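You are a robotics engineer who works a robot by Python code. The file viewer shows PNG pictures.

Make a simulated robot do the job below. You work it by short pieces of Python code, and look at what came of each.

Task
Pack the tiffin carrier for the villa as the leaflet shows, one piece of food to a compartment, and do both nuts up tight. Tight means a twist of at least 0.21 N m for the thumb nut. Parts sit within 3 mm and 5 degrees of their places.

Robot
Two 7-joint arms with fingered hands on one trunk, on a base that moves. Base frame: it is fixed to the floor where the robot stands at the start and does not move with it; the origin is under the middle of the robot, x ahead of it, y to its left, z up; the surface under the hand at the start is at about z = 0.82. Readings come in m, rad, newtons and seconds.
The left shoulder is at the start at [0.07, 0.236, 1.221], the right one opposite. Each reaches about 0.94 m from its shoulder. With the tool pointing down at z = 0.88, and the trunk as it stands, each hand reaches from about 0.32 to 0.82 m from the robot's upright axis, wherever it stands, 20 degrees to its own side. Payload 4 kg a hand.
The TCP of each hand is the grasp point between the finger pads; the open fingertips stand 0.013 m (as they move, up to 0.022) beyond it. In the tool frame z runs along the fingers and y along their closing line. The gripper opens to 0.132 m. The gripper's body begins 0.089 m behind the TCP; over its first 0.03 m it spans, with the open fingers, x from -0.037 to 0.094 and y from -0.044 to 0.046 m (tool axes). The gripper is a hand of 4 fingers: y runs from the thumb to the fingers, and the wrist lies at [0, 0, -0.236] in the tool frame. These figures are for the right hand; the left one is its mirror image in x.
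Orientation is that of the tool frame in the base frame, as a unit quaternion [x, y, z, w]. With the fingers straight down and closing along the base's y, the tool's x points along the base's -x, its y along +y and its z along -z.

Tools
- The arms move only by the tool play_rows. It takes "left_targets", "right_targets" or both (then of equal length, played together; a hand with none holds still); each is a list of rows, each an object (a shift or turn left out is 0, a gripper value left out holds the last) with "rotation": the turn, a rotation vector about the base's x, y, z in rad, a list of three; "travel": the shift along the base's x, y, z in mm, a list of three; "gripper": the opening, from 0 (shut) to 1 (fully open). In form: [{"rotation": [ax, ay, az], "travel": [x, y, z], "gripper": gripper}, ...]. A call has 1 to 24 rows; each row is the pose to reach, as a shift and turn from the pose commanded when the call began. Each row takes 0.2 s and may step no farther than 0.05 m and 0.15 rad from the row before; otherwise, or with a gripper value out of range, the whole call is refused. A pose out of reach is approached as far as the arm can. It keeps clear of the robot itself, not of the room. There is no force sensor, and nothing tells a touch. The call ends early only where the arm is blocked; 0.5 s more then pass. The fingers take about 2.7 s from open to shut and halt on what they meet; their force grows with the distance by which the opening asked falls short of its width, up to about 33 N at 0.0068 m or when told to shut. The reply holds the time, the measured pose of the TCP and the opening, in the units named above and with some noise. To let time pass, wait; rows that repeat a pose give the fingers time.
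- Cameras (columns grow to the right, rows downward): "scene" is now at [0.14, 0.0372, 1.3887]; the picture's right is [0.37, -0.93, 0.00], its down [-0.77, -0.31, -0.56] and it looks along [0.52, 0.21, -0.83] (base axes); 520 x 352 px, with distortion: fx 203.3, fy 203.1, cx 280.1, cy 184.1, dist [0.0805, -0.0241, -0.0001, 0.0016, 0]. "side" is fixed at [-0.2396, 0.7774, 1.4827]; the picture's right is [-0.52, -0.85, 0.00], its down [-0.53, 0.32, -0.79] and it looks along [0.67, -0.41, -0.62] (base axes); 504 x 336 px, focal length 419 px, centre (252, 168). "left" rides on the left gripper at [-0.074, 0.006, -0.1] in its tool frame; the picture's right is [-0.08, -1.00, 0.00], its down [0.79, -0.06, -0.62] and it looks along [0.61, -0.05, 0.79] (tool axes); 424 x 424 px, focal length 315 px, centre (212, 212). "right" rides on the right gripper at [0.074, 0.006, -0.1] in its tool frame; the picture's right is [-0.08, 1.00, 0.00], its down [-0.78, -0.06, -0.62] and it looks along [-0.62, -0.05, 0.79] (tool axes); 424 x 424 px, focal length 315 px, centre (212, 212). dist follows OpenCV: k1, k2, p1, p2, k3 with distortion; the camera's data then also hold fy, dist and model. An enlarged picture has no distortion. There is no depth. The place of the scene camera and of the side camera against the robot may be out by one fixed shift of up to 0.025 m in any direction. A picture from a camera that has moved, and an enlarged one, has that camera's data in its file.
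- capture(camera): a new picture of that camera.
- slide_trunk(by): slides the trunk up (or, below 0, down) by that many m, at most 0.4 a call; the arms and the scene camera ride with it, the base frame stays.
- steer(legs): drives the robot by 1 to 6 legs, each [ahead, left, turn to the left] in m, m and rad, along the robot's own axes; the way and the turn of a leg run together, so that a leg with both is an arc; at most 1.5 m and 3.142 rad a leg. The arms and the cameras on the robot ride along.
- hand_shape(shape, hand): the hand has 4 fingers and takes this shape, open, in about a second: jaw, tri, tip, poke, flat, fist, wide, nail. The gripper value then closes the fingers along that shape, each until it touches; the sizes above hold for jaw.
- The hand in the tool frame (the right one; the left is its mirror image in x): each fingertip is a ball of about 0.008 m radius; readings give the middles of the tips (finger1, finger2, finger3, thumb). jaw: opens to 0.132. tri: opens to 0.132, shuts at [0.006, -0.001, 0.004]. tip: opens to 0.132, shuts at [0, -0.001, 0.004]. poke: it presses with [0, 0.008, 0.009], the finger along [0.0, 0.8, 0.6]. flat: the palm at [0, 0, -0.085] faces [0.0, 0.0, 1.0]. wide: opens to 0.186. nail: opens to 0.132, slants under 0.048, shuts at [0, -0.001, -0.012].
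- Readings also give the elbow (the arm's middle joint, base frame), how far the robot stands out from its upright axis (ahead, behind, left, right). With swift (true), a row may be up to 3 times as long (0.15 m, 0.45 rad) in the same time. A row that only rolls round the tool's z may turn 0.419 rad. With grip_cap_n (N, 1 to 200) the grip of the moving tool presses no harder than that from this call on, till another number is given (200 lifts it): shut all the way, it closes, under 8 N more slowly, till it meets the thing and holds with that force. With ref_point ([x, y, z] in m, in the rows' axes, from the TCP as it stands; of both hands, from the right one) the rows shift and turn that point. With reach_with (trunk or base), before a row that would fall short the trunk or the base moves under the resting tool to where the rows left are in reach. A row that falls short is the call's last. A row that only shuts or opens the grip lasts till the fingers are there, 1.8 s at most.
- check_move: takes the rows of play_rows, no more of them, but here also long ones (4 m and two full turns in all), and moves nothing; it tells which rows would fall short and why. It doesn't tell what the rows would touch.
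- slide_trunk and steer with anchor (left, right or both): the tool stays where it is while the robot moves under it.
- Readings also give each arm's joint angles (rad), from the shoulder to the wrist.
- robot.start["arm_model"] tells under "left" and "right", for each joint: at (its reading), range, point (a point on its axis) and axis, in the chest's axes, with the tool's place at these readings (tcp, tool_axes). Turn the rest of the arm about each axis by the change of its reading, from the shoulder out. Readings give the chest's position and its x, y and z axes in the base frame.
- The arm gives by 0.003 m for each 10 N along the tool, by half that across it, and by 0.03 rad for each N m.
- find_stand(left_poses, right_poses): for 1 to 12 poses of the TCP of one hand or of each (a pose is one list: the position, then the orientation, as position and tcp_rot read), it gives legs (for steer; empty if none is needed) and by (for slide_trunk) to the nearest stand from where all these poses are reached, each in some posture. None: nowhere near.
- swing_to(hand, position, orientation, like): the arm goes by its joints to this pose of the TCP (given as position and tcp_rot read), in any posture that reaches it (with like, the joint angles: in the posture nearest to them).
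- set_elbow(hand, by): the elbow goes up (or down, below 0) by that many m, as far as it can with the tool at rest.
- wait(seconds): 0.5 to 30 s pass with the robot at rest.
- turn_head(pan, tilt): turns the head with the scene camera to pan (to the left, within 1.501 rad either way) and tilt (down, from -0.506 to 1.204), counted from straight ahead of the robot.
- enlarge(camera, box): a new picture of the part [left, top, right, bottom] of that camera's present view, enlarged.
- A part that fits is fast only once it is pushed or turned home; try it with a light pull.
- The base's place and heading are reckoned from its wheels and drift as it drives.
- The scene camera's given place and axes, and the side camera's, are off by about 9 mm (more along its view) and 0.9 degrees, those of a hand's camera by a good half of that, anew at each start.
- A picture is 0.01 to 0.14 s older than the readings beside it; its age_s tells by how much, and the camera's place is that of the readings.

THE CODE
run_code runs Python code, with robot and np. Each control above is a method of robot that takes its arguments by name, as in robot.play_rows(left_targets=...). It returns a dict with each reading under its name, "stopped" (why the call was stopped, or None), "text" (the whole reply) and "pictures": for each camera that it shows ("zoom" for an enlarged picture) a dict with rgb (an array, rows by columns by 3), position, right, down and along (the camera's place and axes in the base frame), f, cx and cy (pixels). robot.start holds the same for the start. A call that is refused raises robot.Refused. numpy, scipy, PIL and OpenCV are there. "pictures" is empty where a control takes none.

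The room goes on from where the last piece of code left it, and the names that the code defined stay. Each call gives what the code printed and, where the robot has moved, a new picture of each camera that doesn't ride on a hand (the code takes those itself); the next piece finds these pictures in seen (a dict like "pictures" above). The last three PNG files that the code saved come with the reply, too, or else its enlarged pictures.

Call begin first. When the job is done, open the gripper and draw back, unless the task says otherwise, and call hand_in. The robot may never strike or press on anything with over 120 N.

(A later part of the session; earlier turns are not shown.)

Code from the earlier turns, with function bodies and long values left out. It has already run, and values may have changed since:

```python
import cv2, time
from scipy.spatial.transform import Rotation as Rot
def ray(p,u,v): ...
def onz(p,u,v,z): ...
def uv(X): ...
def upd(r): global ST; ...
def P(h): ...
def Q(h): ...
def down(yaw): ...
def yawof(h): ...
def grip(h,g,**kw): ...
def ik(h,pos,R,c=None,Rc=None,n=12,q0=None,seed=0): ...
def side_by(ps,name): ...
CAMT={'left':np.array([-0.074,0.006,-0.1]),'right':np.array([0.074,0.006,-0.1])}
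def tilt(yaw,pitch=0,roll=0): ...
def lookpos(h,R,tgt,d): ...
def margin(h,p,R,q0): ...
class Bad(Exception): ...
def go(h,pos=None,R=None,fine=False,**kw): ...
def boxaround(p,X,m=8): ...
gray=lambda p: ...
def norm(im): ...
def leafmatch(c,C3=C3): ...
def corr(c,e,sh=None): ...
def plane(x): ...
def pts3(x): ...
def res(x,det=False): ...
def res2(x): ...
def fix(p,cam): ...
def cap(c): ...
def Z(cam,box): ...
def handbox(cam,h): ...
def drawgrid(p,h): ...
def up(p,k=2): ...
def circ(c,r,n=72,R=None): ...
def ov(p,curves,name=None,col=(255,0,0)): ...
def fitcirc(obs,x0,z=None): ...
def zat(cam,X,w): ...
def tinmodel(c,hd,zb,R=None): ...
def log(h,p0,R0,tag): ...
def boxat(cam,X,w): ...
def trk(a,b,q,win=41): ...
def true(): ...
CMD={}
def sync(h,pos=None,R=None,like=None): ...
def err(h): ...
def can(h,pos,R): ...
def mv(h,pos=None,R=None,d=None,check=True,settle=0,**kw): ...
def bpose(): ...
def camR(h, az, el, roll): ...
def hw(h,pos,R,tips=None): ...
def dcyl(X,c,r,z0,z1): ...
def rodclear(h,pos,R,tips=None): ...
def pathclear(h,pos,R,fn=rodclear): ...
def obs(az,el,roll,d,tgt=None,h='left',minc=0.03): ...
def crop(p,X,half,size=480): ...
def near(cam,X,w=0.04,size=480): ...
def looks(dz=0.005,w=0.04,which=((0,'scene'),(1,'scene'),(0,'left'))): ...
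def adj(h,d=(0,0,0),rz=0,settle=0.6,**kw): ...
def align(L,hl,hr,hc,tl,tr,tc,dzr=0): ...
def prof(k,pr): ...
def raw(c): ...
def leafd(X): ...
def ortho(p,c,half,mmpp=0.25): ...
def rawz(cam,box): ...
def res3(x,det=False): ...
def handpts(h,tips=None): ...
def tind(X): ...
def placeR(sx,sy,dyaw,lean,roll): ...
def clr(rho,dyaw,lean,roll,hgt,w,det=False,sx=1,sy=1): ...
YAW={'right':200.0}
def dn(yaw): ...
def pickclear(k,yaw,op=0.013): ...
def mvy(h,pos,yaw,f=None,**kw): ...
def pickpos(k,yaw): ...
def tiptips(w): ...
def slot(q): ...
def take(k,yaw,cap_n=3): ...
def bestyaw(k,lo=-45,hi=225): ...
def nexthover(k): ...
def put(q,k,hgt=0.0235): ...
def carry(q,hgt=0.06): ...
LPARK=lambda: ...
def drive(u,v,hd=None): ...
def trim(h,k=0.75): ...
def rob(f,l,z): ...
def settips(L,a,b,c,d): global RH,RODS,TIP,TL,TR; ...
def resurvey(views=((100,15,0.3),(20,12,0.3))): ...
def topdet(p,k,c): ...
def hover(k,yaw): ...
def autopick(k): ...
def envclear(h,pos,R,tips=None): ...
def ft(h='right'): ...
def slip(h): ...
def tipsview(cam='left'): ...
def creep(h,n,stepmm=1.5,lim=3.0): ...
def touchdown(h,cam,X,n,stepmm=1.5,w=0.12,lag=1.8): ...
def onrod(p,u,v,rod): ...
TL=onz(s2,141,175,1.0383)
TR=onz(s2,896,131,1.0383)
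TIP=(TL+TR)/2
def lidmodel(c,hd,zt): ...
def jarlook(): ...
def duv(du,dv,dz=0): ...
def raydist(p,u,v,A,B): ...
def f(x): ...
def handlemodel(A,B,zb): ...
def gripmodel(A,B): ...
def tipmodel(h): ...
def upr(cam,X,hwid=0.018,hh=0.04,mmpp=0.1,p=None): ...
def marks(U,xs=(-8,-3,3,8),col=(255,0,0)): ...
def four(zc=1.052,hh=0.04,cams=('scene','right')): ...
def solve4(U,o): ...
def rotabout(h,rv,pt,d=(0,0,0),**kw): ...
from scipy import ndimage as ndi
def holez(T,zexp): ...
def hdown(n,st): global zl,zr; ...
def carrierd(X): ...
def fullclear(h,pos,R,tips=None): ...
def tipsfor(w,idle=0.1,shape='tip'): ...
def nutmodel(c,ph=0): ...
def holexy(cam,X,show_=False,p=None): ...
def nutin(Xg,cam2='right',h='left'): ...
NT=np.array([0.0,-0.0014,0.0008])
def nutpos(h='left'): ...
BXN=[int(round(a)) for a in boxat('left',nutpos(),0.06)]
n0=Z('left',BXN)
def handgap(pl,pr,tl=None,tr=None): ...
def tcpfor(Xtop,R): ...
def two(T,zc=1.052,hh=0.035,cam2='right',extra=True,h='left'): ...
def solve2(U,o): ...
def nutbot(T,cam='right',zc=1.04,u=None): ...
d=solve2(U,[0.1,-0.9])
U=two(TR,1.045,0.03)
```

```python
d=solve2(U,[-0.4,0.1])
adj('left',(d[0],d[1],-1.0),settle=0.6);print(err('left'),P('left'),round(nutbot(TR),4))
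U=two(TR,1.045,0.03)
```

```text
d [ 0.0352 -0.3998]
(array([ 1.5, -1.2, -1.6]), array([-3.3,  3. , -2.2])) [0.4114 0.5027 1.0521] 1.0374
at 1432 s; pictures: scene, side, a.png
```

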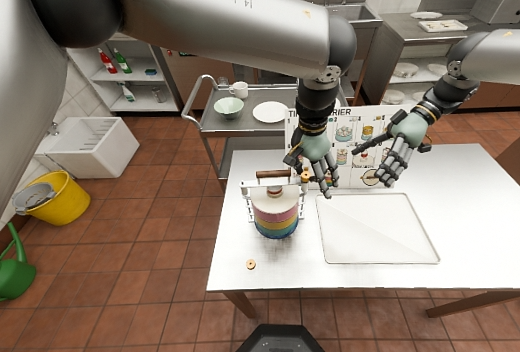

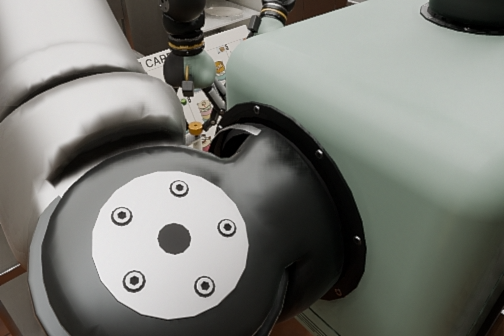

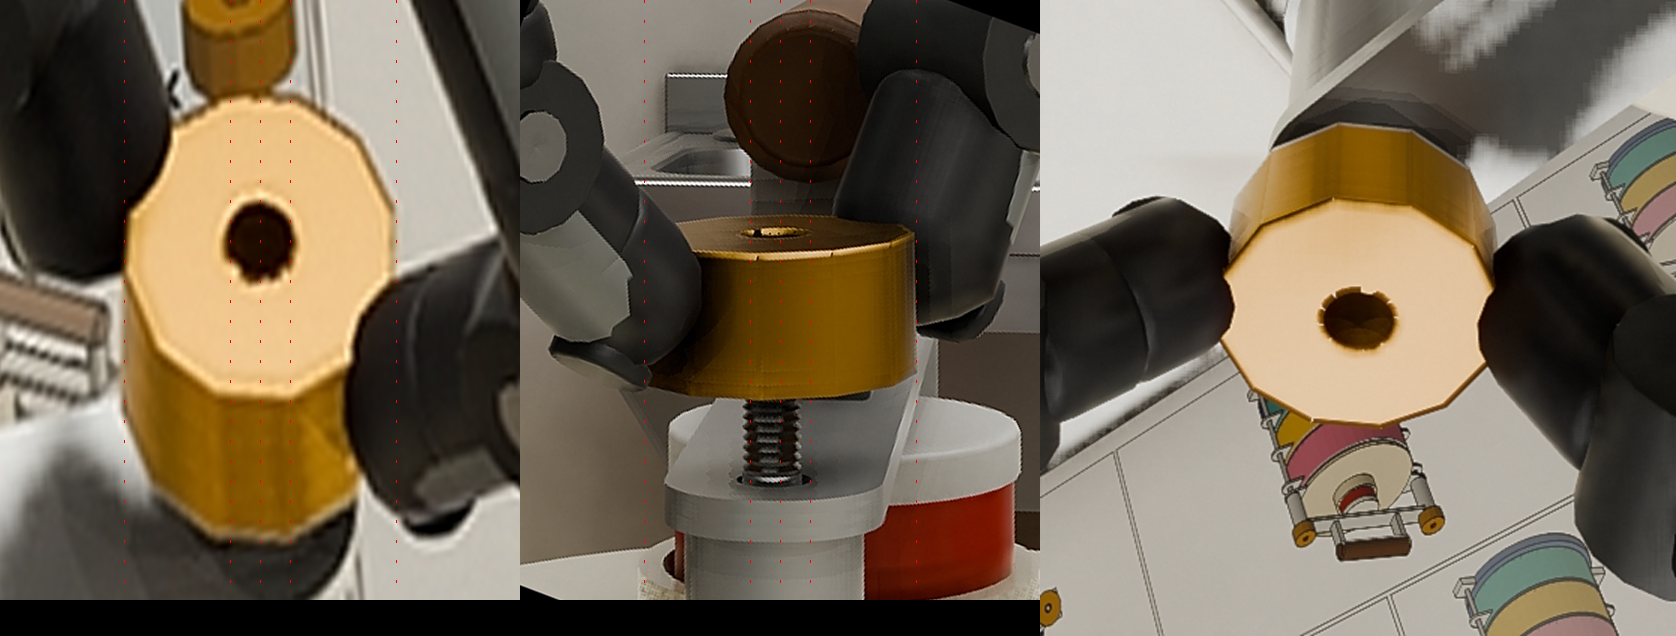

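```python
zb=nutbot(TR);z0=zb-CMD['left'][0][2]
for i in range(4):
    adj('left',(0,0,-1.0),settle=0.6,check=False);zb=nutbot(TR);lag=(zb-CMD['left'][0][2]-z0)*1000
    print(err('left'),round(zb,4),'lag',round(lag,1),ft('left'))
    if lag>1.7: break
U=two(TR,1.045,0.03)
```

```text
(array([ 1.8, -1.7, -1.6]), array([-3.3,  3. , -2.2])) 1.0363 lag -0.1 [[83.0, 2.0], [20.0, 5.0], [78.0, 3.0], [-21.0, 3.0]]
(array([ 1.7, -0.7, -1.6]), array([-3.3,  3. , -0.3])) 1.0351 lag -0.2 [[83.0, 2.0], [20.0, 5.0], [78.0, 3.0], [-21.0, 3.0]]
(array([ 0.8, -2.4, -0.7]), array([-3.3,  3. , -2.2])) 1.034 lag -0.4 [[83.0, 2.0], [20.0, 5.0], [78.0, 3.0], [-21.0, 3.0]]
(array([ 0.9, -2.2, -1.1]), array([-3.3,  3. , -0.3])) 1.0333 lag -0.1 [[83.0, 2.0], [20.0, 5.0], [78.0, 3.0], [-21.0, 3.0]]
at 1437 s; pictures: scene, side, a.png
```

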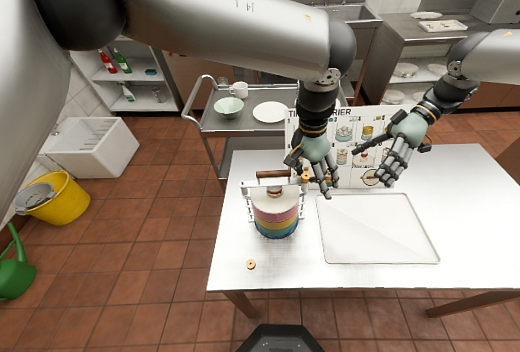

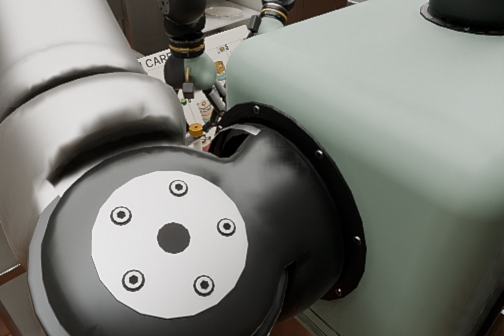

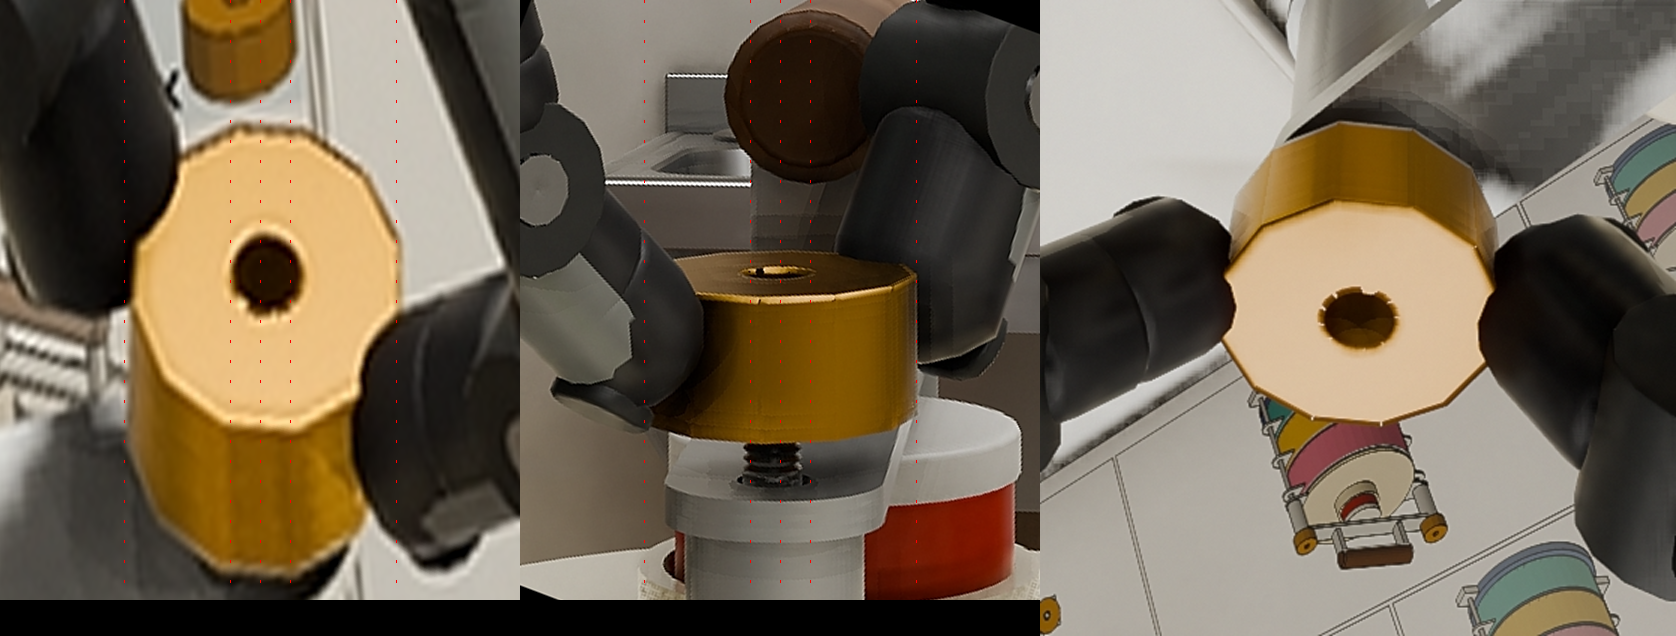

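```python
for i in range(6):
    adj('left',(-0.1,0.1,-1.0),settle=0.6,check=False);zb=nutbot(TR);lag=(zb-CMD['left'][0][2]-z0)*1000
    print(err('left'),round(zb,4),'lag',round(lag,1),ft('left'))
    if lag>1.2: break
U=two(TR,1.045,0.03)
```

```text
(array([ 1. , -1.7, -1.1]), array([-3.3,  3. , -2.2])) 1.0324 lag 0.1 [[83.0, 2.0], [20.0, 5.0], [78.0, 3.0], [-21.0, 3.0]]
(array([ 1.3, -0.8, -1.1]), array([-3.3,  3. , -0.3])) 1.0313 lag -0.1 [[83.0, 2.0], [20.0, 5.0], [78.0, 3.0], [-21.0, 3.0]]
(array([ 0.9, -0.5, -1.1]), array([-3.3,  3. , -2.2])) 1.0307 lag 0.3 [[83.0, 2.0], [20.0, 5.0], [78.0, 3.0], [-21.0, 3.0]]
(array([ 1. , -0.7, -0.4]), array([-3.3,  3. , -0.3])) 1.0307 lag 1.3 [[83.0, 2.0], [20.0, 5.0], [78.0, 3.0], [-21.0, 3.0]]
at 1441 s; pictures: scene, side, a.png
```

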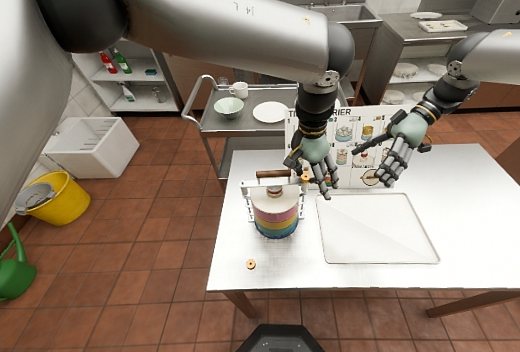

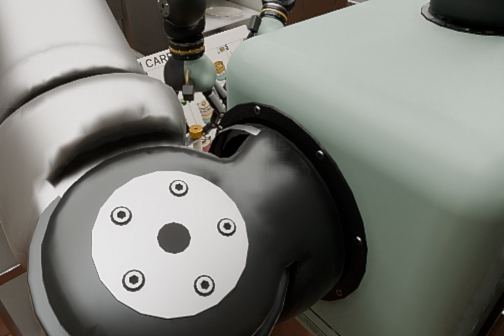

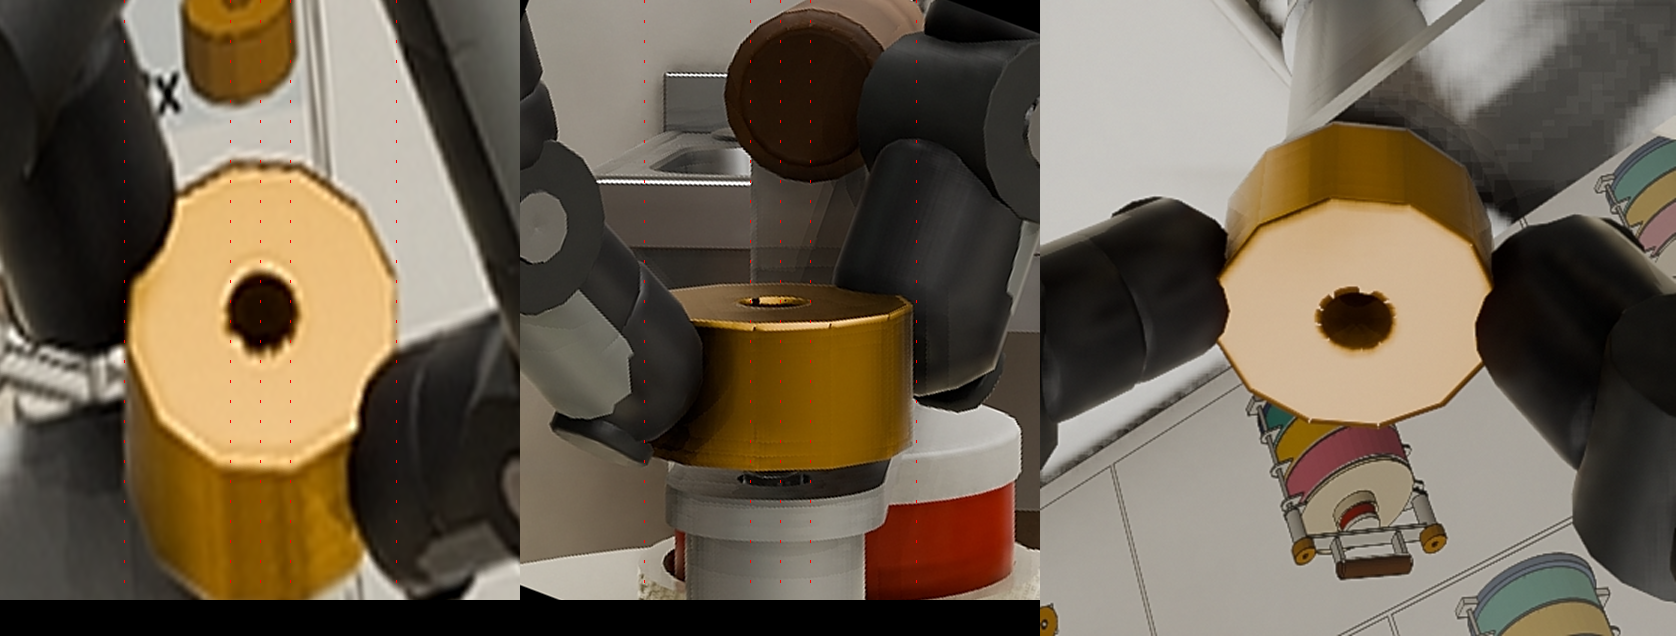

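```python
def turn(h,deg,dz=0,astep=0.13,settle=0.5,nt=None,**kw):
    p,R=CMD[h];c=p+R.apply(NT if nt is None else nt);a=np.radians(deg);n=int(np.ceil(abs(a)/astep));rows=[]
    for i in range(1,n+1):
        Rz=Rot.from_euler('z',a*i/n);q=c+Rz.apply(p-c)+[0,0,dz/1000*i/n]
        rows.append({'travel':list(map(float,(q-p)*1000)),'rotation':[0.,0.,float(a*i/n)]})
    r=upd(robot.play_rows(**{h+'_targets':rows},**kw))
    if r.get('stopped') or 'short' in r['text']: raise Bad(r['text'])
    CMD[h]=(q,Rz*R);YAW[h]+=deg
    if settle: upd(robot.wait(seconds=settle))
p,R=CMD['left']
for y in (160,150,120,90,70,60,55): print(y,round(fullclear('left',P('left'),down(y)),4),round(fullclear('left',P('left')-[0,0,0.004],down(y)),4),round(fullclear('left',P('left')-[0,0,0.004],down(y),tipsfor(0.036)),4),can('left',p,down(y))[:22])
def carview(): return [near('scene',np.r_[TL[:2],1.03],0.05,400),near('scene',np.r_[TIP[:2],1.0],0.12,400)]
CV0=carview()
```

```text
160 0.0058 0.0035 0.003 every row is in reach

150 0.0079 0.004 0.0047 every row is in reach

120 0.0087 0.0055 0.0097 every row is in reach

90 0.0084 0.0053 0.0091 every row is in reach

70 0.0072 0.0037 0.0064 every row is in reach

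60 0.0065 0.0027 0.0045 every row is in reach

55 0.0062 0.0023 0.0036 every row is in reach
at 1441 s; pictures: scene, side, 3173_zoom.png, 3175_zoom.png
```

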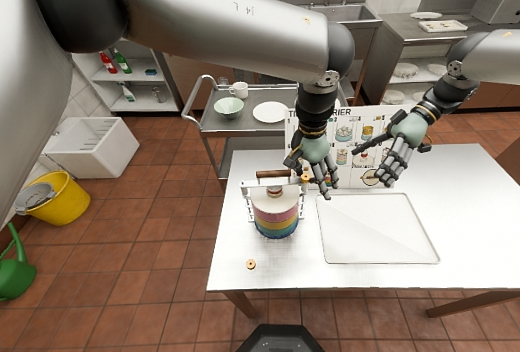

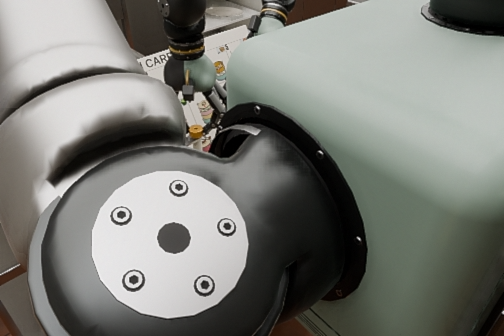

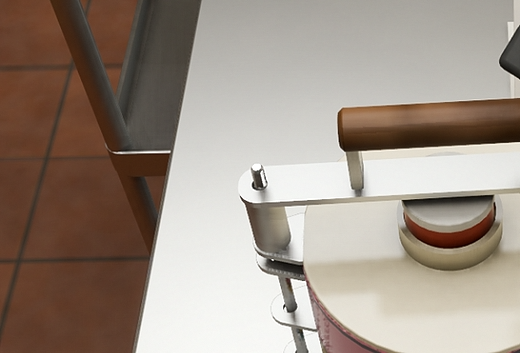

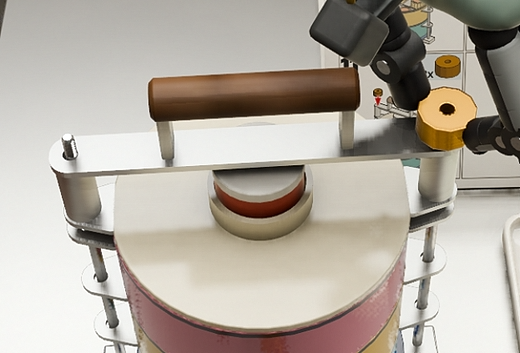

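```python
def tlpos():
    u=upr('scene',np.r_[TL[:2],1.033],hwid=0.015,hh=0.015);return u
TL0=tlpos()
def carshift():
    u=tlpos();a=cv2.cvtColor(TL0['rgb'],cv2.COLOR_RGB2GRAY).astype(np.float32);b=cv2.cvtColor(u['rgb'],cv2.COLOR_RGB2GRAY).astype(np.float32)
    r=cv2.matchTemplate(b,a[60:250,95:205],cv2.TM_CCOEFF_NORMED);_,mx,_,l=cv2.minMaxLoc(r);return round((l[0]-95)*0.1,1),round((60-l[1])*0.1,1),round(mx,2)
turn('left',-45,-0.1);print(err('left'),round(nutbot(TR),4),ft('left'),carshift());a=Z('left',BXN)
turn('left',-45,-0.1);print(err('left'),round(nutbot(TR),4),ft('left'),carshift())
U=two(TR,1.045,0.03)
```

```text
(array([ 2.9, -1.8,  0.4]), array([ 1.6, -1.2, -5.2])) 1.0305 [[83.0, 2.0], [20.0, 5.0], [78.0, 3.0], [-22.0, 3.0]] (0.1, -0.2, 0.98)
(array([ 0.9, -1.9, -0. ]), array([1.7, 1. , 0. ])) 1.0304 [[83.0, 2.0], [18.0, 5.0], [78.0, 3.0], [-22.0, 3.0]] (0.0, -0.1, 0.99)
at 1445 s; pictures: scene, side, a.png
```

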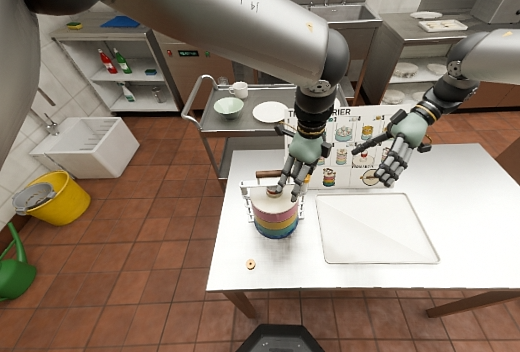

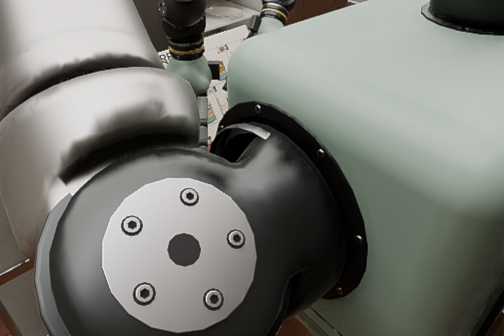

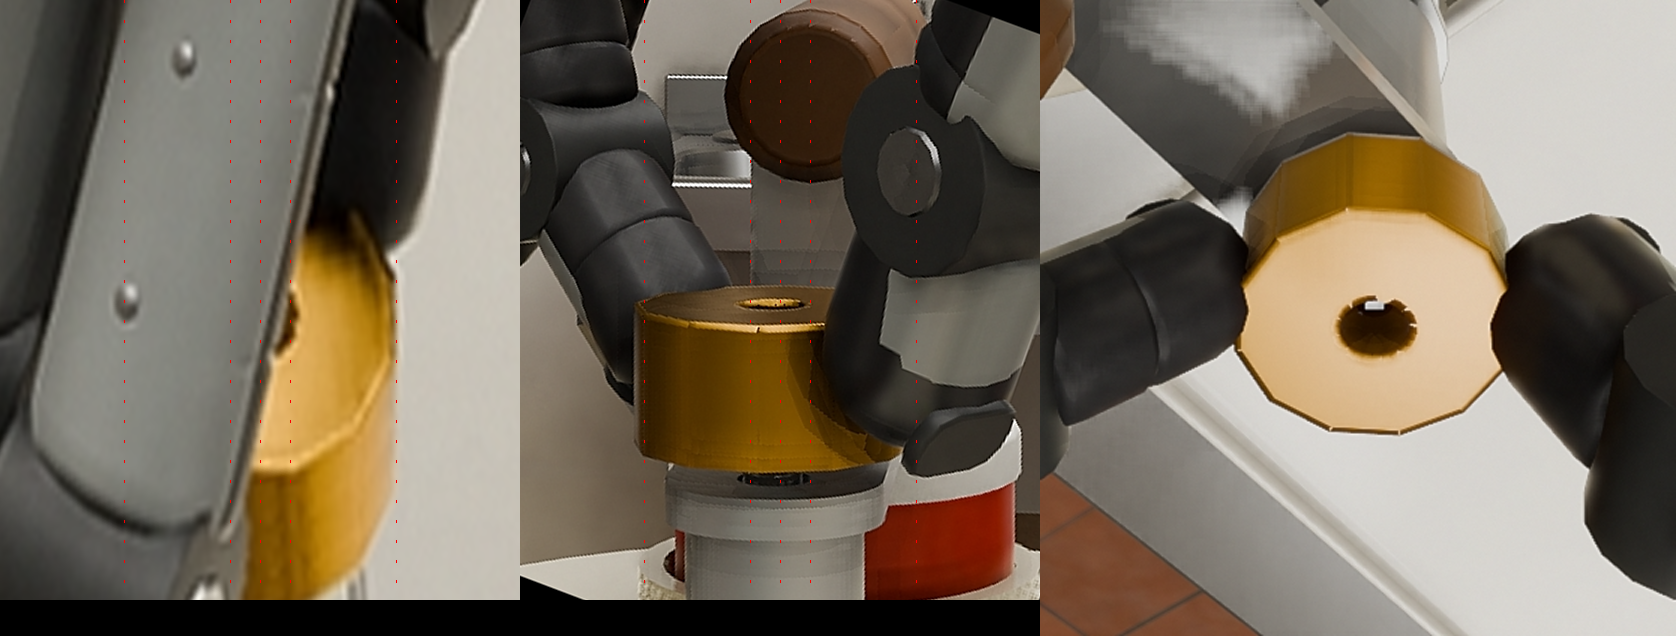

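```python
def nutphase(h,X,p=None):
    Xc,p,_=holexy(h,X,p=p)
    im,W=ortho(p,Xc,0.018,0.05);g=cv2.GaussianBlur(im.astype(np.float32),(0,0),1.2)
    gm=np.sqrt((cv2.Sobel(g,cv2.CV_32F,1,0)**2+cv2.Sobel(g,cv2.CV_32F,0,1)**2).sum(2));gm=np.minimum(gm,np.percentile(gm,99))
    n=im.shape[0];th=np.radians(np.arange(0,360,1.0));ph0=np.radians(yawof(h)+90)
    ok=np.abs(np.sin(th-ph0))>np.sin(np.radians(28));th=th[ok];best=(-1,)
    for ph in np.arange(-15,15,0.5):
        a=(th-np.radians(ph)+np.pi/12)%(np.pi/6)-np.pi/12
        for r0 in (13.1,13.25,13.4,13.55,13.7):
            r=r0/np.cos(a)/0.05
            for ox in (-6,-3,0,3,6):
              for oy in (-6,-3,0,3,6):
                s=gm[np.round((n-1)/2-r*np.cos(th)+ox).astype(int),np.round((n-1)/2-r*np.sin(th)+oy).astype(int)].mean()
                if s>best[0]: best=(s,ph,r0,ox,oy)
    return best[1],best,Xc
ZT=1.0304+0.014-0.0008
ph=nutphase('left',np.r_[TR[:2],ZT]);print(ph,'rel',(ph[0]-yawof('left')+15)%30-15)
print(grip('left',0.28),ft('left'));upd(robot.wait(seconds=0.5));print(round(nutbot(TR),4),carshift())
turn('left',90,0.8);print(err('left'),ft('left'))
X,t=nutin(np.r_[TR[:2],ZT],'scene')
ph=nutphase('left',np.r_[TR[:2],ZT]);print(ph,'rel',(ph[0]-yawof('left')+15)%30-15)
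U=two(TR,1.045,0.03)
```

```text
(np.float64(-1.5), (np.float32(243.6348), np.float64(-1.5), 13.4, 3, 3), array([0.4126, 0.5025, 1.0436])) rel -1.501505184191295
0.0375 [[100.0, -11.0], [26.0, 5.0], [100.0, -10.0], [-29.0, 4.0]]
1.0303 (0.0, 0.0, 0.98)
(array([ 1.2, -0.3, -0.2]), array([ 3.9, -1. , -2.2])) [[101.0, -11.0], [26.0, 5.0], [101.0, -12.0], [-28.0, 4.0]]
hole (array([0.4095, 0.5033, 1.0465]), [0.0011, 0.0011]) in tool [-0.6724  1.2361 -0.4164]
(np.float64(-1.5), (np.float32(205.02783), np.float64(-1.5), 13.1, 3, -3), array([0.4127, 0.5016, 1.0436])) rel -1.3714171629740122
at 1451 s; pictures: scene, side, a.png
```

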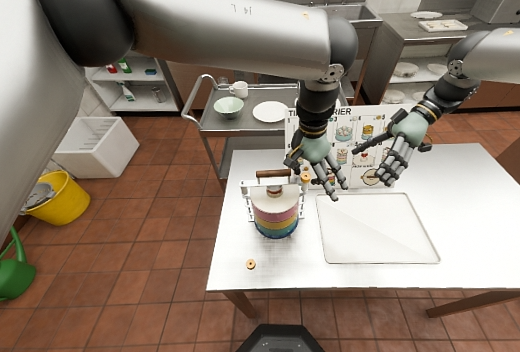

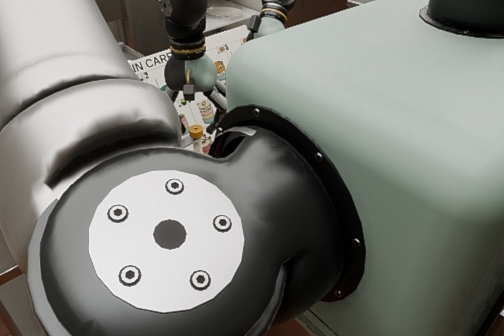

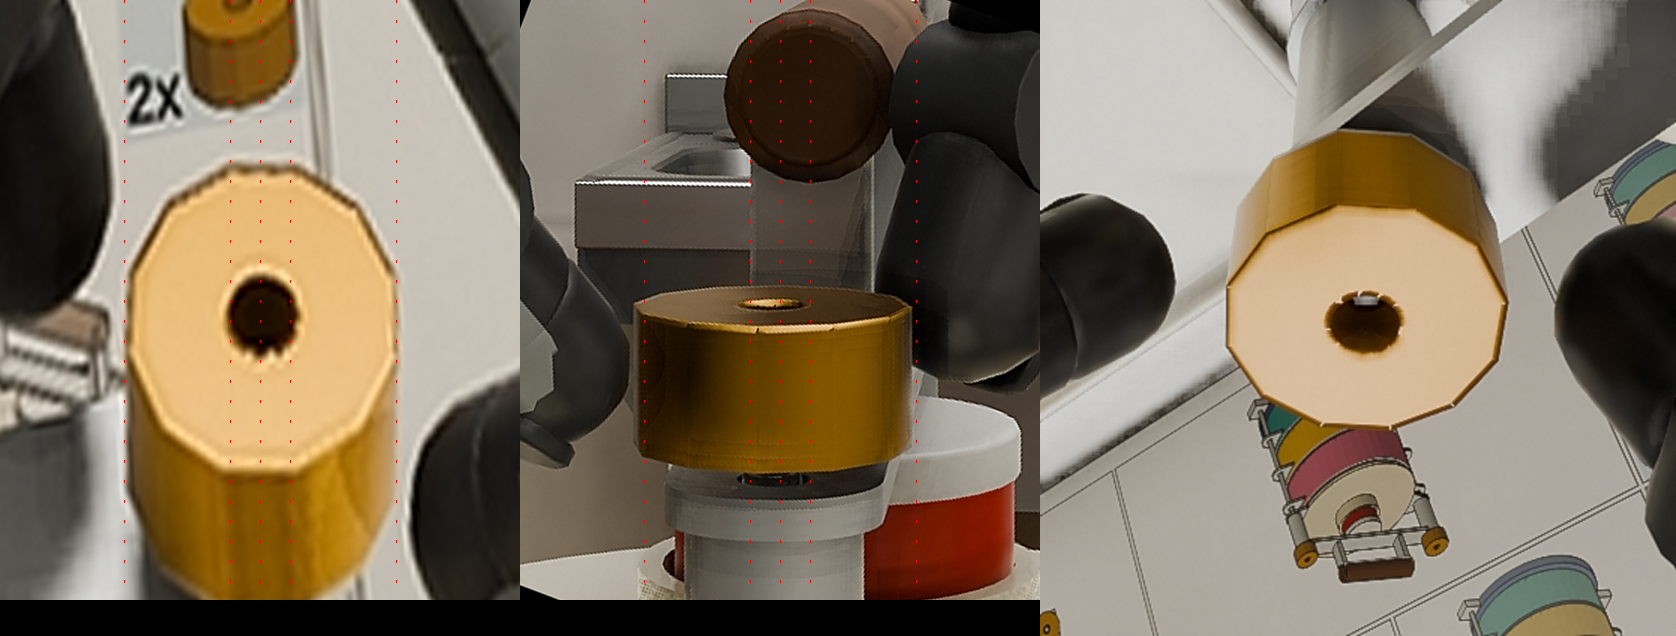

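```python
def holepx(h):
    p=Z(h,BXN);g=p['rgb'].astype(float).mean(2);s=g[150:280,150:280]
    th=(np.percentile(s,3)+np.percentile(s,70))/2;m=ndi.binary_fill_holes(ndi.binary_closing(g<th,iterations=4));lab,n=ndi.label(m);best=None
    for k in range(1,n+1):
        yy,xx=np.nonzero(lab==k)
        if not 700<len(yy)<3500: continue
        dd=np.hypot(xx.mean()-214,yy.mean()-213)
        if best is None or dd<best[0]: best=(dd,xx.mean(),yy.mean())
    return p,best[1],best[2]
def nuttool(h,zt=0.0008):
    p,u,v=holepx(h);o,d=ray(p,u,v);Ri=Q(h).inv();o=Ri.apply(o-P(h));d=Ri.apply(d)
    return o+d*(zt-o[2])/d[2],p
def relphase(h):
    t,p=nuttool(h);X=P(h)+Q(h).apply(t);ph=nutphase(h,X,p)
    return round((ph[0]-yawof(h)+15)%30-15,1),np.round(t[:2]*1000,1)
def centre(h,tol=0.8):
    for k in range(3):
        t,p=nuttool(h);e=(t-NT)*1000;e[2]=0
        if np.abs(e).max()<tol: break
        if np.abs(e).max()>5: raise Bad('off %s'%e)
        d=Q(h).apply(e*0.7);adj(h,(d[0],d[1],0),settle=0.5,check=False)
    return np.round(e[:2],1),k
def stroke(h,T,cam,deg=90,g=0.165,cap_=6):
    c=centre(h)
    grip(h,g,grip_cap_n=cap_);upd(robot.wait(seconds=0.5));a=relphase(h);s0=carshift()
    turn(h,-deg,-deg/360);b=relphase(h);s1=carshift();e=err(h)
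    grip(h,0.28);zb=nutbot(T,cam)
    turn(h,deg,0)
    print('c',c,'phase',a,b,'car',s0,s1,carshift(),'err',e,'zb',round(zb,5))
    return zb,b[0]-a[0],s1
for i in range(4):
    zb,sl,s1=stroke('left',TR,'right')
    if abs(sl)>4 or np.hypot(*s1[:2])>1.5: break
U=two(TR,1.045,0.03)
```

```text
Traceback (most recent call last):
  File "code181", line 32, in <module>
    zb,sl,s1=stroke('left',TR,'right')
             ~~~~~~^^^^^^^^^^^^^^^^^^^
  File "code181", line 24, in stroke
    c=centre(h)
  File "code181", line 20, in centre
    if np.abs(e).max()>5: raise Bad('off %s'%e)
                          ^^^^^^^^^^^^^^^^^^^^^
Bad: off [-27.166    3.8165   0.    ]
at 1451 s; pictures: 3220_zoom.png
```

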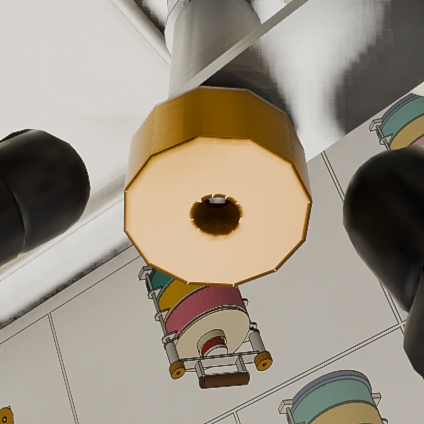

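```python
def holepx(h):
    p=Z(h,BXN);g=p['rgb'].astype(float).mean(2);s=g[160:270,160:270]
    th=(np.percentile(s,3)+np.percentile(s,70))/2;lab,n=ndi.label(g<th);best=None
    for k in range(1,n+1):
        yy,xx=np.nonzero(lab==k)
        if not 600<len(yy)<3000: continue
        hull=cv2.convexHull(np.c_[xx,yy].astype(np.int32));M=cv2.moments(hull)
        if not 1100<M['m00']<2600: continue
        x,y=M['m10']/M['m00'],M['m01']/M['m00'];dd=np.hypot(x-214,y-213)
        if best is None or dd<best[0]: best=(dd,x,y)
    if best is None or best[0]>60: raise Bad('no hole')
    return p,best[1],best[2]
p,u,v=holepx('left');print(u,v,nuttool('left')[0]*1000,relphase('left'))
```

```text
215.86633197364293 214.70954921033362 [1.4912 1.1949 0.8   ] (np.float64(0.1), array([1.5, 1.2]))
at 1451 s; pictures: 3221_zoom.png, 3222_zoom.png, 3223_zoom.png
```

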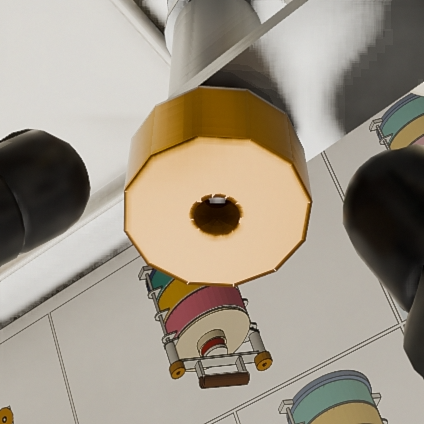

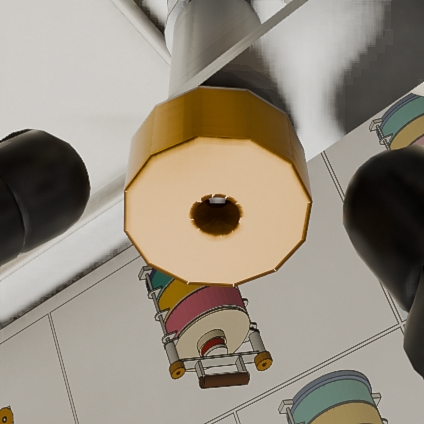

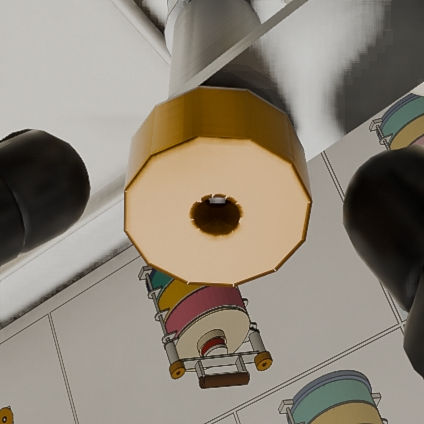

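```python
print(Q('left').inv().apply(np.array(p['position'])-P('left')),CAMT['left'])
def toolpic(h,p):
    # the picture in a frame that rides with the tool, z up, as for yaw 0
    Rr=down(0)*Q(h).inv();o=dict(p)
    for k in ('right','down','along'): o[k]=Rr.apply(p[k])
    o['position']=down(0).apply(CAMT[h]);return o
def holeof(p):
    g=p['rgb'].astype(float).mean(2);s=g[160:270,160:270]
    th=(np.percentile(s,3)+np.percentile(s,70))/2;lab,n=ndi.label(g<th);best=None
    for k in range(1,n+1):
        yy,xx=np.nonzero(lab==k)
        if not 600<len(yy)<3000: continue
        M=cv2.moments(cv2.convexHull(np.c_[xx,yy].astype(np.int32)))
        if not 1100<M['m00']<2600: continue
        x,y=M['m10']/M['m00'],M['m01']/M['m00'];dd=np.hypot(x-214,y-213)
        if best is None or dd<best[0]: best=(dd,x,y)
    if best is None or best[0]>60: raise Bad('no hole')
    return best[1],best[2]
def nuttool(h,zt=0.0008):
    p=toolpic(h,Z(h,BXN));X=onz(p,*holeof(p),-zt);return down(0).inv().apply(X),p,X
def relphase(h):
    t,p,X=nuttool(h)
    im,W=ortho(p,X,0.018,0.05);g=cv2.GaussianBlur(im.astype(np.float32),(0,0),1.2)
    gm=np.sqrt((cv2.Sobel(g,cv2.CV_32F,1,0)**2+cv2.Sobel(g,cv2.CV_32F,0,1)**2).sum(2));gm=np.minimum(gm,np.percentile(gm,99))
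    n=im.shape[0];th=np.radians(np.arange(0,360,1.0));th=th[np.abs(np.cos(th))>np.sin(np.radians(28))]
    def sc(ph,r0,ox,oy):
        r=r0/np.cos((th-np.radians(ph)+np.pi/12)%(np.pi/6)-np.pi/12)/0.05
        return ndi.map_coordinates(gm,[(n-1)/2-r*np.cos(th)+ox,(n-1)/2-r*np.sin(th)+oy],order=1).mean()
    best=max((sc(ph,r0,ox,oy),ph,r0,ox,oy) for ph in np.arange(-15,15,2.) for r0 in (13.0,13.2,13.4,13.6,13.8) for ox in (-6,-3,0,3,6) for oy in (-4,0,4))
    from scipy.optimize import minimize
    x0=np.array(best[1:],float);r=minimize(lambda x:-sc(*x),x0,method='Nelder-Mead',options=dict(initial_simplex=np.vstack([x0,x0+np.diag([1,.1,1.5,1.5])]),xatol=.02,fatol=.01))
    return round(float((r.x[0]+15)%30-15),1),np.round(t[:2]*1000,1).tolist(),round(float(r.x[1]),2)
pr=toolpic('left',Z('left',BXN));pr0=dict(pr);pr0['rgb']=n0['rgb']
NREF=down(0).inv().apply(onz(pr0,*holeof(pr0),-0.0008));print('ref',NREF*1000,'now',relphase('left'))
def centre(h,tol=0.8):
    for k in range(3):
        e=(nuttool(h)[0]-NREF)*1000;e[2]=0
        if np.abs(e).max()<tol: break
        if np.abs(e).max()>5: raise Bad('off %s'%e)
        d=Q(h).apply(e*0.7);adj(h,(d[0],d[1],0),settle=0.5,check=False)
    return np.round(e[:2],1).tolist(),k
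for i in range(4):
    zb,sl,s1=stroke('left',TR,'right')
    if abs(sl)>4 or np.hypot(*s1[:2])>1.5: break
U=two(TR,1.045,0.03)
```

```text
[-0.0717  0.006  -0.097 ] [-0.074  0.006 -0.1  ]
ref [1.096  1.2517 0.8   ] now (-0.8, [1.5, 1.1], 13.23)
c ([0.4, -0.2], 0) phase (-0.7, [1.7, 1.0], 13.27) (0.4, [1.9, -0.6], 13.61) car (0.0, -0.1, 0.98) (0.0, 0.1, 0.98) (0.1, -0.1, 0.98) err (array([ 1.6, -3.8, -0.7]), array([ 0.7,  2.7, -4.4])) zb 1.03011
c ([0.4, -0.4], 1) phase (0.2, [1.6, 0.9], 13.6) (1.0, [1.8, 0.5], 13.5) car (0.1, 0.0, 0.98) (0.1, 0.1, 0.98) (-0.1, 0.1, 0.98) err (array([ 1.4, -3. , -0.1]), array([ 2.7, -0.7, -2.7])) zb 1.02987
c ([0.3, -1.1], 2) phase (0.8, [1.8, 0.8], 13.57) (2.0, [2.3, 0.1], 13.48) car (-0.1, 0.1, 0.98) (-0.5, 0.3, 0.98) (-0.1, 0.1, 0.99) err (array([ 0.5, -2.5, -1.7]), array([4.2, 4.7, 0. ])) zb 1.02958
c ([-0.4, 0.5], 1) phase (2.0, [1.0, 1.7], 13.42) (2.2, [1.2, -0.2], 13.66) car (0.0, 0.1, 0.99) (-0.2, 0.2, 0.99) (0.0, 0.1, 0.98) err (array([ 0.9, -2.3, -0.7]), array([0.7, 2.7, 0. ])) zb 1.02939
at 1498 s; pictures: scene, side, a.png
```

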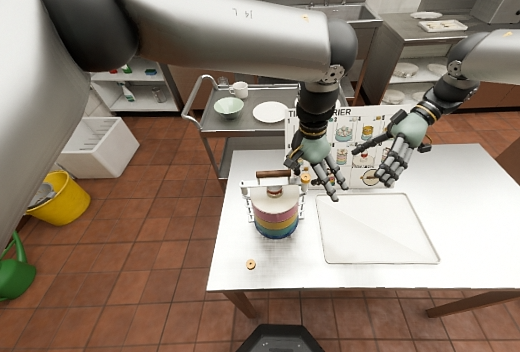

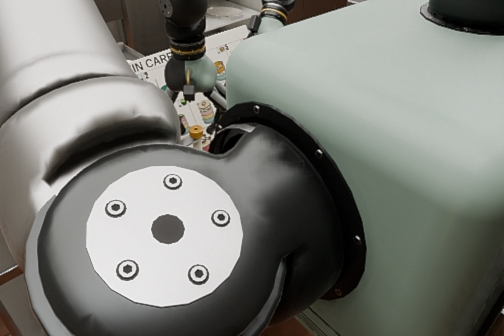

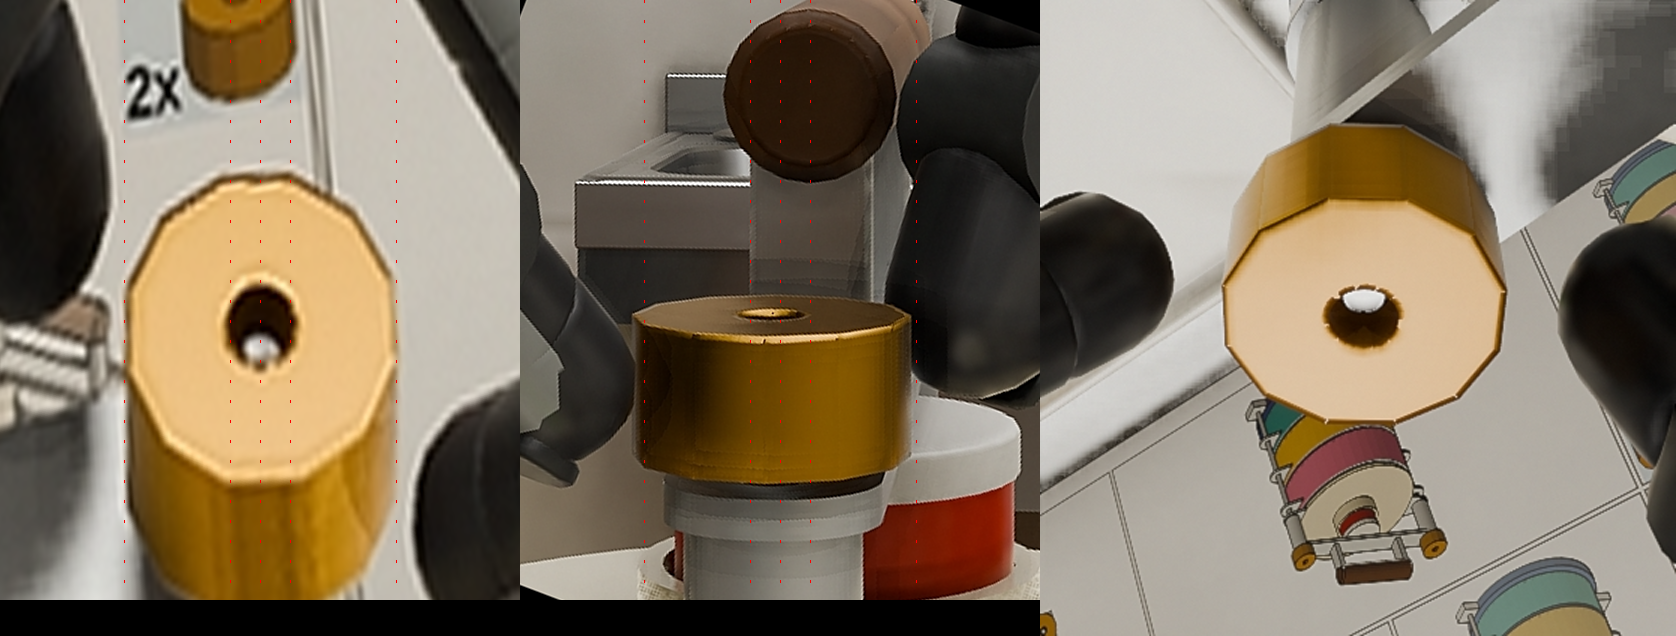

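```python
from scipy.optimize import minimize
NR={'left':NREF.copy()}
def nutfit(h,p=None,dbg=False):
    p=toolpic(h,p or Z(h,BX[h]));X0=down(0).apply(NR[h])
    im,W=ortho(p,X0,0.020,0.1);g=cv2.GaussianBlur(im.astype(np.float32),(0,0),0.9)
    gm=np.sqrt((cv2.Sobel(g,cv2.CV_32F,1,0)**2+cv2.Sobel(g,cv2.CV_32F,0,1)**2).sum(2));gm=np.minimum(gm,np.percentile(gm,97));gm=cv2.GaussianBlur(gm,(0,0),0.8)
    n=im.shape[0];th=np.radians(np.arange(0,360,1.0));th=th[np.abs(np.cos(th))>np.sin(np.radians(25))]
    rad=lambda ph,r0:r0/np.cos((th-np.radians(ph)+np.pi/12)%(np.pi/6)-np.pi/12)/0.1
    best=(-1,)
    for ph in np.arange(-15,15,3.):
        for r0 in (13.0,13.25,13.5,13.75):
            T=np.zeros((n-90,n-90),np.float32);c=(n-91)/2;r=rad(ph,r0)
            np.add.at(T,(np.round(c-r*np.cos(th)).astype(int),np.round(c-r*np.sin(th)).astype(int)),1/len(th))
            _,mx,_,l=cv2.minMaxLoc(cv2.matchTemplate(gm,T,cv2.TM_CCORR))
            if mx>best[0]: best=(mx,ph,r0,l[1]-45,l[0]-45)
    pts=lambda ph,r0,ox,oy:[(n-1)/2-rad(ph,r0)*np.cos(th)+ox,(n-1)/2-rad(ph,r0)*np.sin(th)+oy]
    x0=np.array(best[1:],float);r=minimize(lambda x:-ndi.map_coordinates(gm,pts(*x),order=1).mean(),x0,method='Nelder-Mead',options=dict(initial_simplex=np.vstack([x0,x0+np.diag([1,.1,1,1])]),xatol=.02,fatol=.01))
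    e=down(0).inv().apply([-r.x[2]*0.1,-r.x[3]*0.1,0])
    if dbg:
        im=im.copy();q=np.round(pts(*r.x)).astype(int);im[q[0][::3],q[1][::3]]=(255,0,0);return im
    return round(float((r.x[0]+15)%30-15),1),np.round(e[:2],1).tolist(),round(float(r.x[1]),2)
BX={'left':BXN}
pr=Z('left',BXN);pr0=dict(pr);pr0['rgb']=n0['rgb']
print(nutfit('left',pr0),nutfit('left',pr));side_by([nutfit('left',pr0,True),nutfit('left',pr,True)],'b.png')
relphase=nutfit
def centre(h,tol=0.9):
    for k in range(3):
        e=np.r_[nutfit(h)[1],0]
        if np.abs(e).max()<tol: break
        if np.abs(e).max()>4: raise Bad('off %s'%e)
        d=Q(h).apply(e*0.7);adj(h,(d[0],d[1],0),settle=0.5,check=False)
    return np.round(e[:2],1).tolist(),k
```

```text
(-1.7, [0.2, -0.2], 13.34) (2.0, [-0.2, -0.2], 13.29)
at 1498 s; pictures: b.png
```

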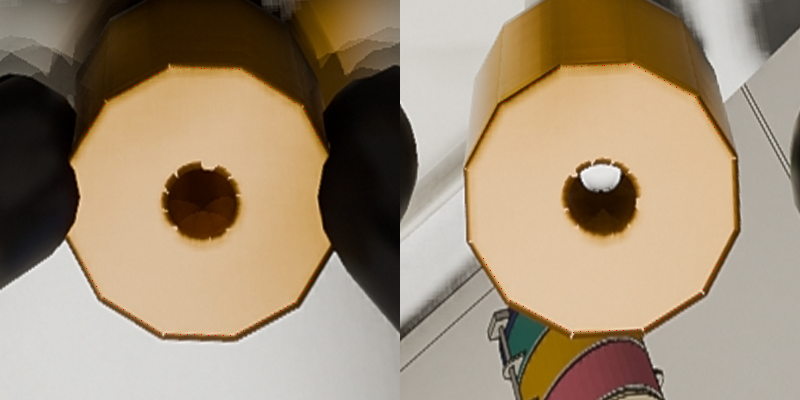

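```python
def stroke(h,T,cam,deg=90,g=0.165,cap_=6):
    c=centre(h)
    grip(h,g,grip_cap_n=cap_);upd(robot.wait(seconds=0.5));a=relphase(h);s0=carshift()
    deg=deg+float(np.clip(a[0],-2,2))
    turn(h,-deg,-deg/360);b=relphase(h);s1=carshift();e=err(h)
    grip(h,0.28);zb=nutbot(T,cam)
    turn(h,deg,0)
    print('c',c,'phase',a,b,'car',s0[:2],s1[:2],carshift()[:2],'err',e,'zb',round(zb,5))
    return zb,(b[0]-a[0]+15)%30-15,s1
for i in range(8):
    zb,sl,s1=stroke('left',TR,'right')
    if abs(sl)>4 or np.hypot(*s1[:2])>1.5: break
U=two(TR,1.04,0.03)
```

```text
c ([-0.2, -0.2], 0) phase (2.0, [-0.0, -0.3], 13.3) (2.4, [0.5, -1.8], 13.31) car (0.0, 0.1) (-0.1, 0.0) (-0.1, 0.1) err (array([ 0.9, -2.1, -0.8]), array([-1. ,  1.8, -3.5])) zb 1.02911
c ([-0.3, 0.6], 0) phase (0.0, [0.1, -0.3], 13.5) (0.8, [0.6, -1.3], 13.67) car (-0.1, 0.0) (-0.1, 0.1) (-0.2, 0.3) err (array([ 1.5, -2. , -1.4]), array([-2.7,  0.7,  2.8])) zb 1.02887
c ([0.6, -0.8], 0) phase (1.0, [0.7, -0.7], 13.45) (1.8, [1.3, -1.4], 13.72) car (-0.2, 0.1) (0.1, 0.3) (-0.2, 0.1) err (array([ 0.5, -1.7, -2.7]), array([ 0. ,  0. , -5.8])) zb 1.02863
c ([0.4, 0.6], 0) phase (0.4, [0.5, 0.4], 13.5) (1.2, [1.5, -0.8], 13.76) car (-0.1, 0.1) (-0.1, 0.1) (-0.2, 0.2) err (array([ 0.3, -2.7, -1.2]), array([ 0. ,  0. , -4.7])) zb 1.02844
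c ([0.5, 0.4], 1) phase (0.4, [0.4, 0.8], 13.43) (1.3, [1.3, 0.1], 13.5) car (-0.1, 0.1) (-0.2, 0.2) (-0.2, 0.2) err (array([ 1.2, -2.6, -2. ]), array([ 2.7, -0.7, -1.9])) zb 1.02815
c ([0.7, -0.2], 2) phase (0.1, [0.7, -0.2], 13.55) (1.2, [1.0, -0.9], 13.77) car (-0.2, 0.3) (-0.2, 0.2) (-0.1, 0.0) err (array([ 0. , -1.2, -1.3]), array([ 5.2,  3. , -2.7])) zb 1.02792
c ([0.0, 1.1], 2) phase (1.0, [0.0, -0.4], 13.53) (1.6, [0.6, -0.3], 13.52) car (-0.1, 0.1) (-0.2, 0.2) (0.0, 0.1) err (array([ 1.2, -2.1, -1.5]), array([ 2.7, -0.8, -3.1])) zb 1.02763
c ([0.1, -0.1], 1) phase (-0.0, [0.8, -0.2], 13.58) (0.9, [1.2, -0.3], 13.53) car (0.0, 0.1) (-0.1, 0.1) (-0.1, 0.1) err (array([ 0.7, -3.2, -2.1]), array([ 0. ,  0. , -4.4])) zb 1.02739
at 1589 s; pictures: scene, side, a.png
```

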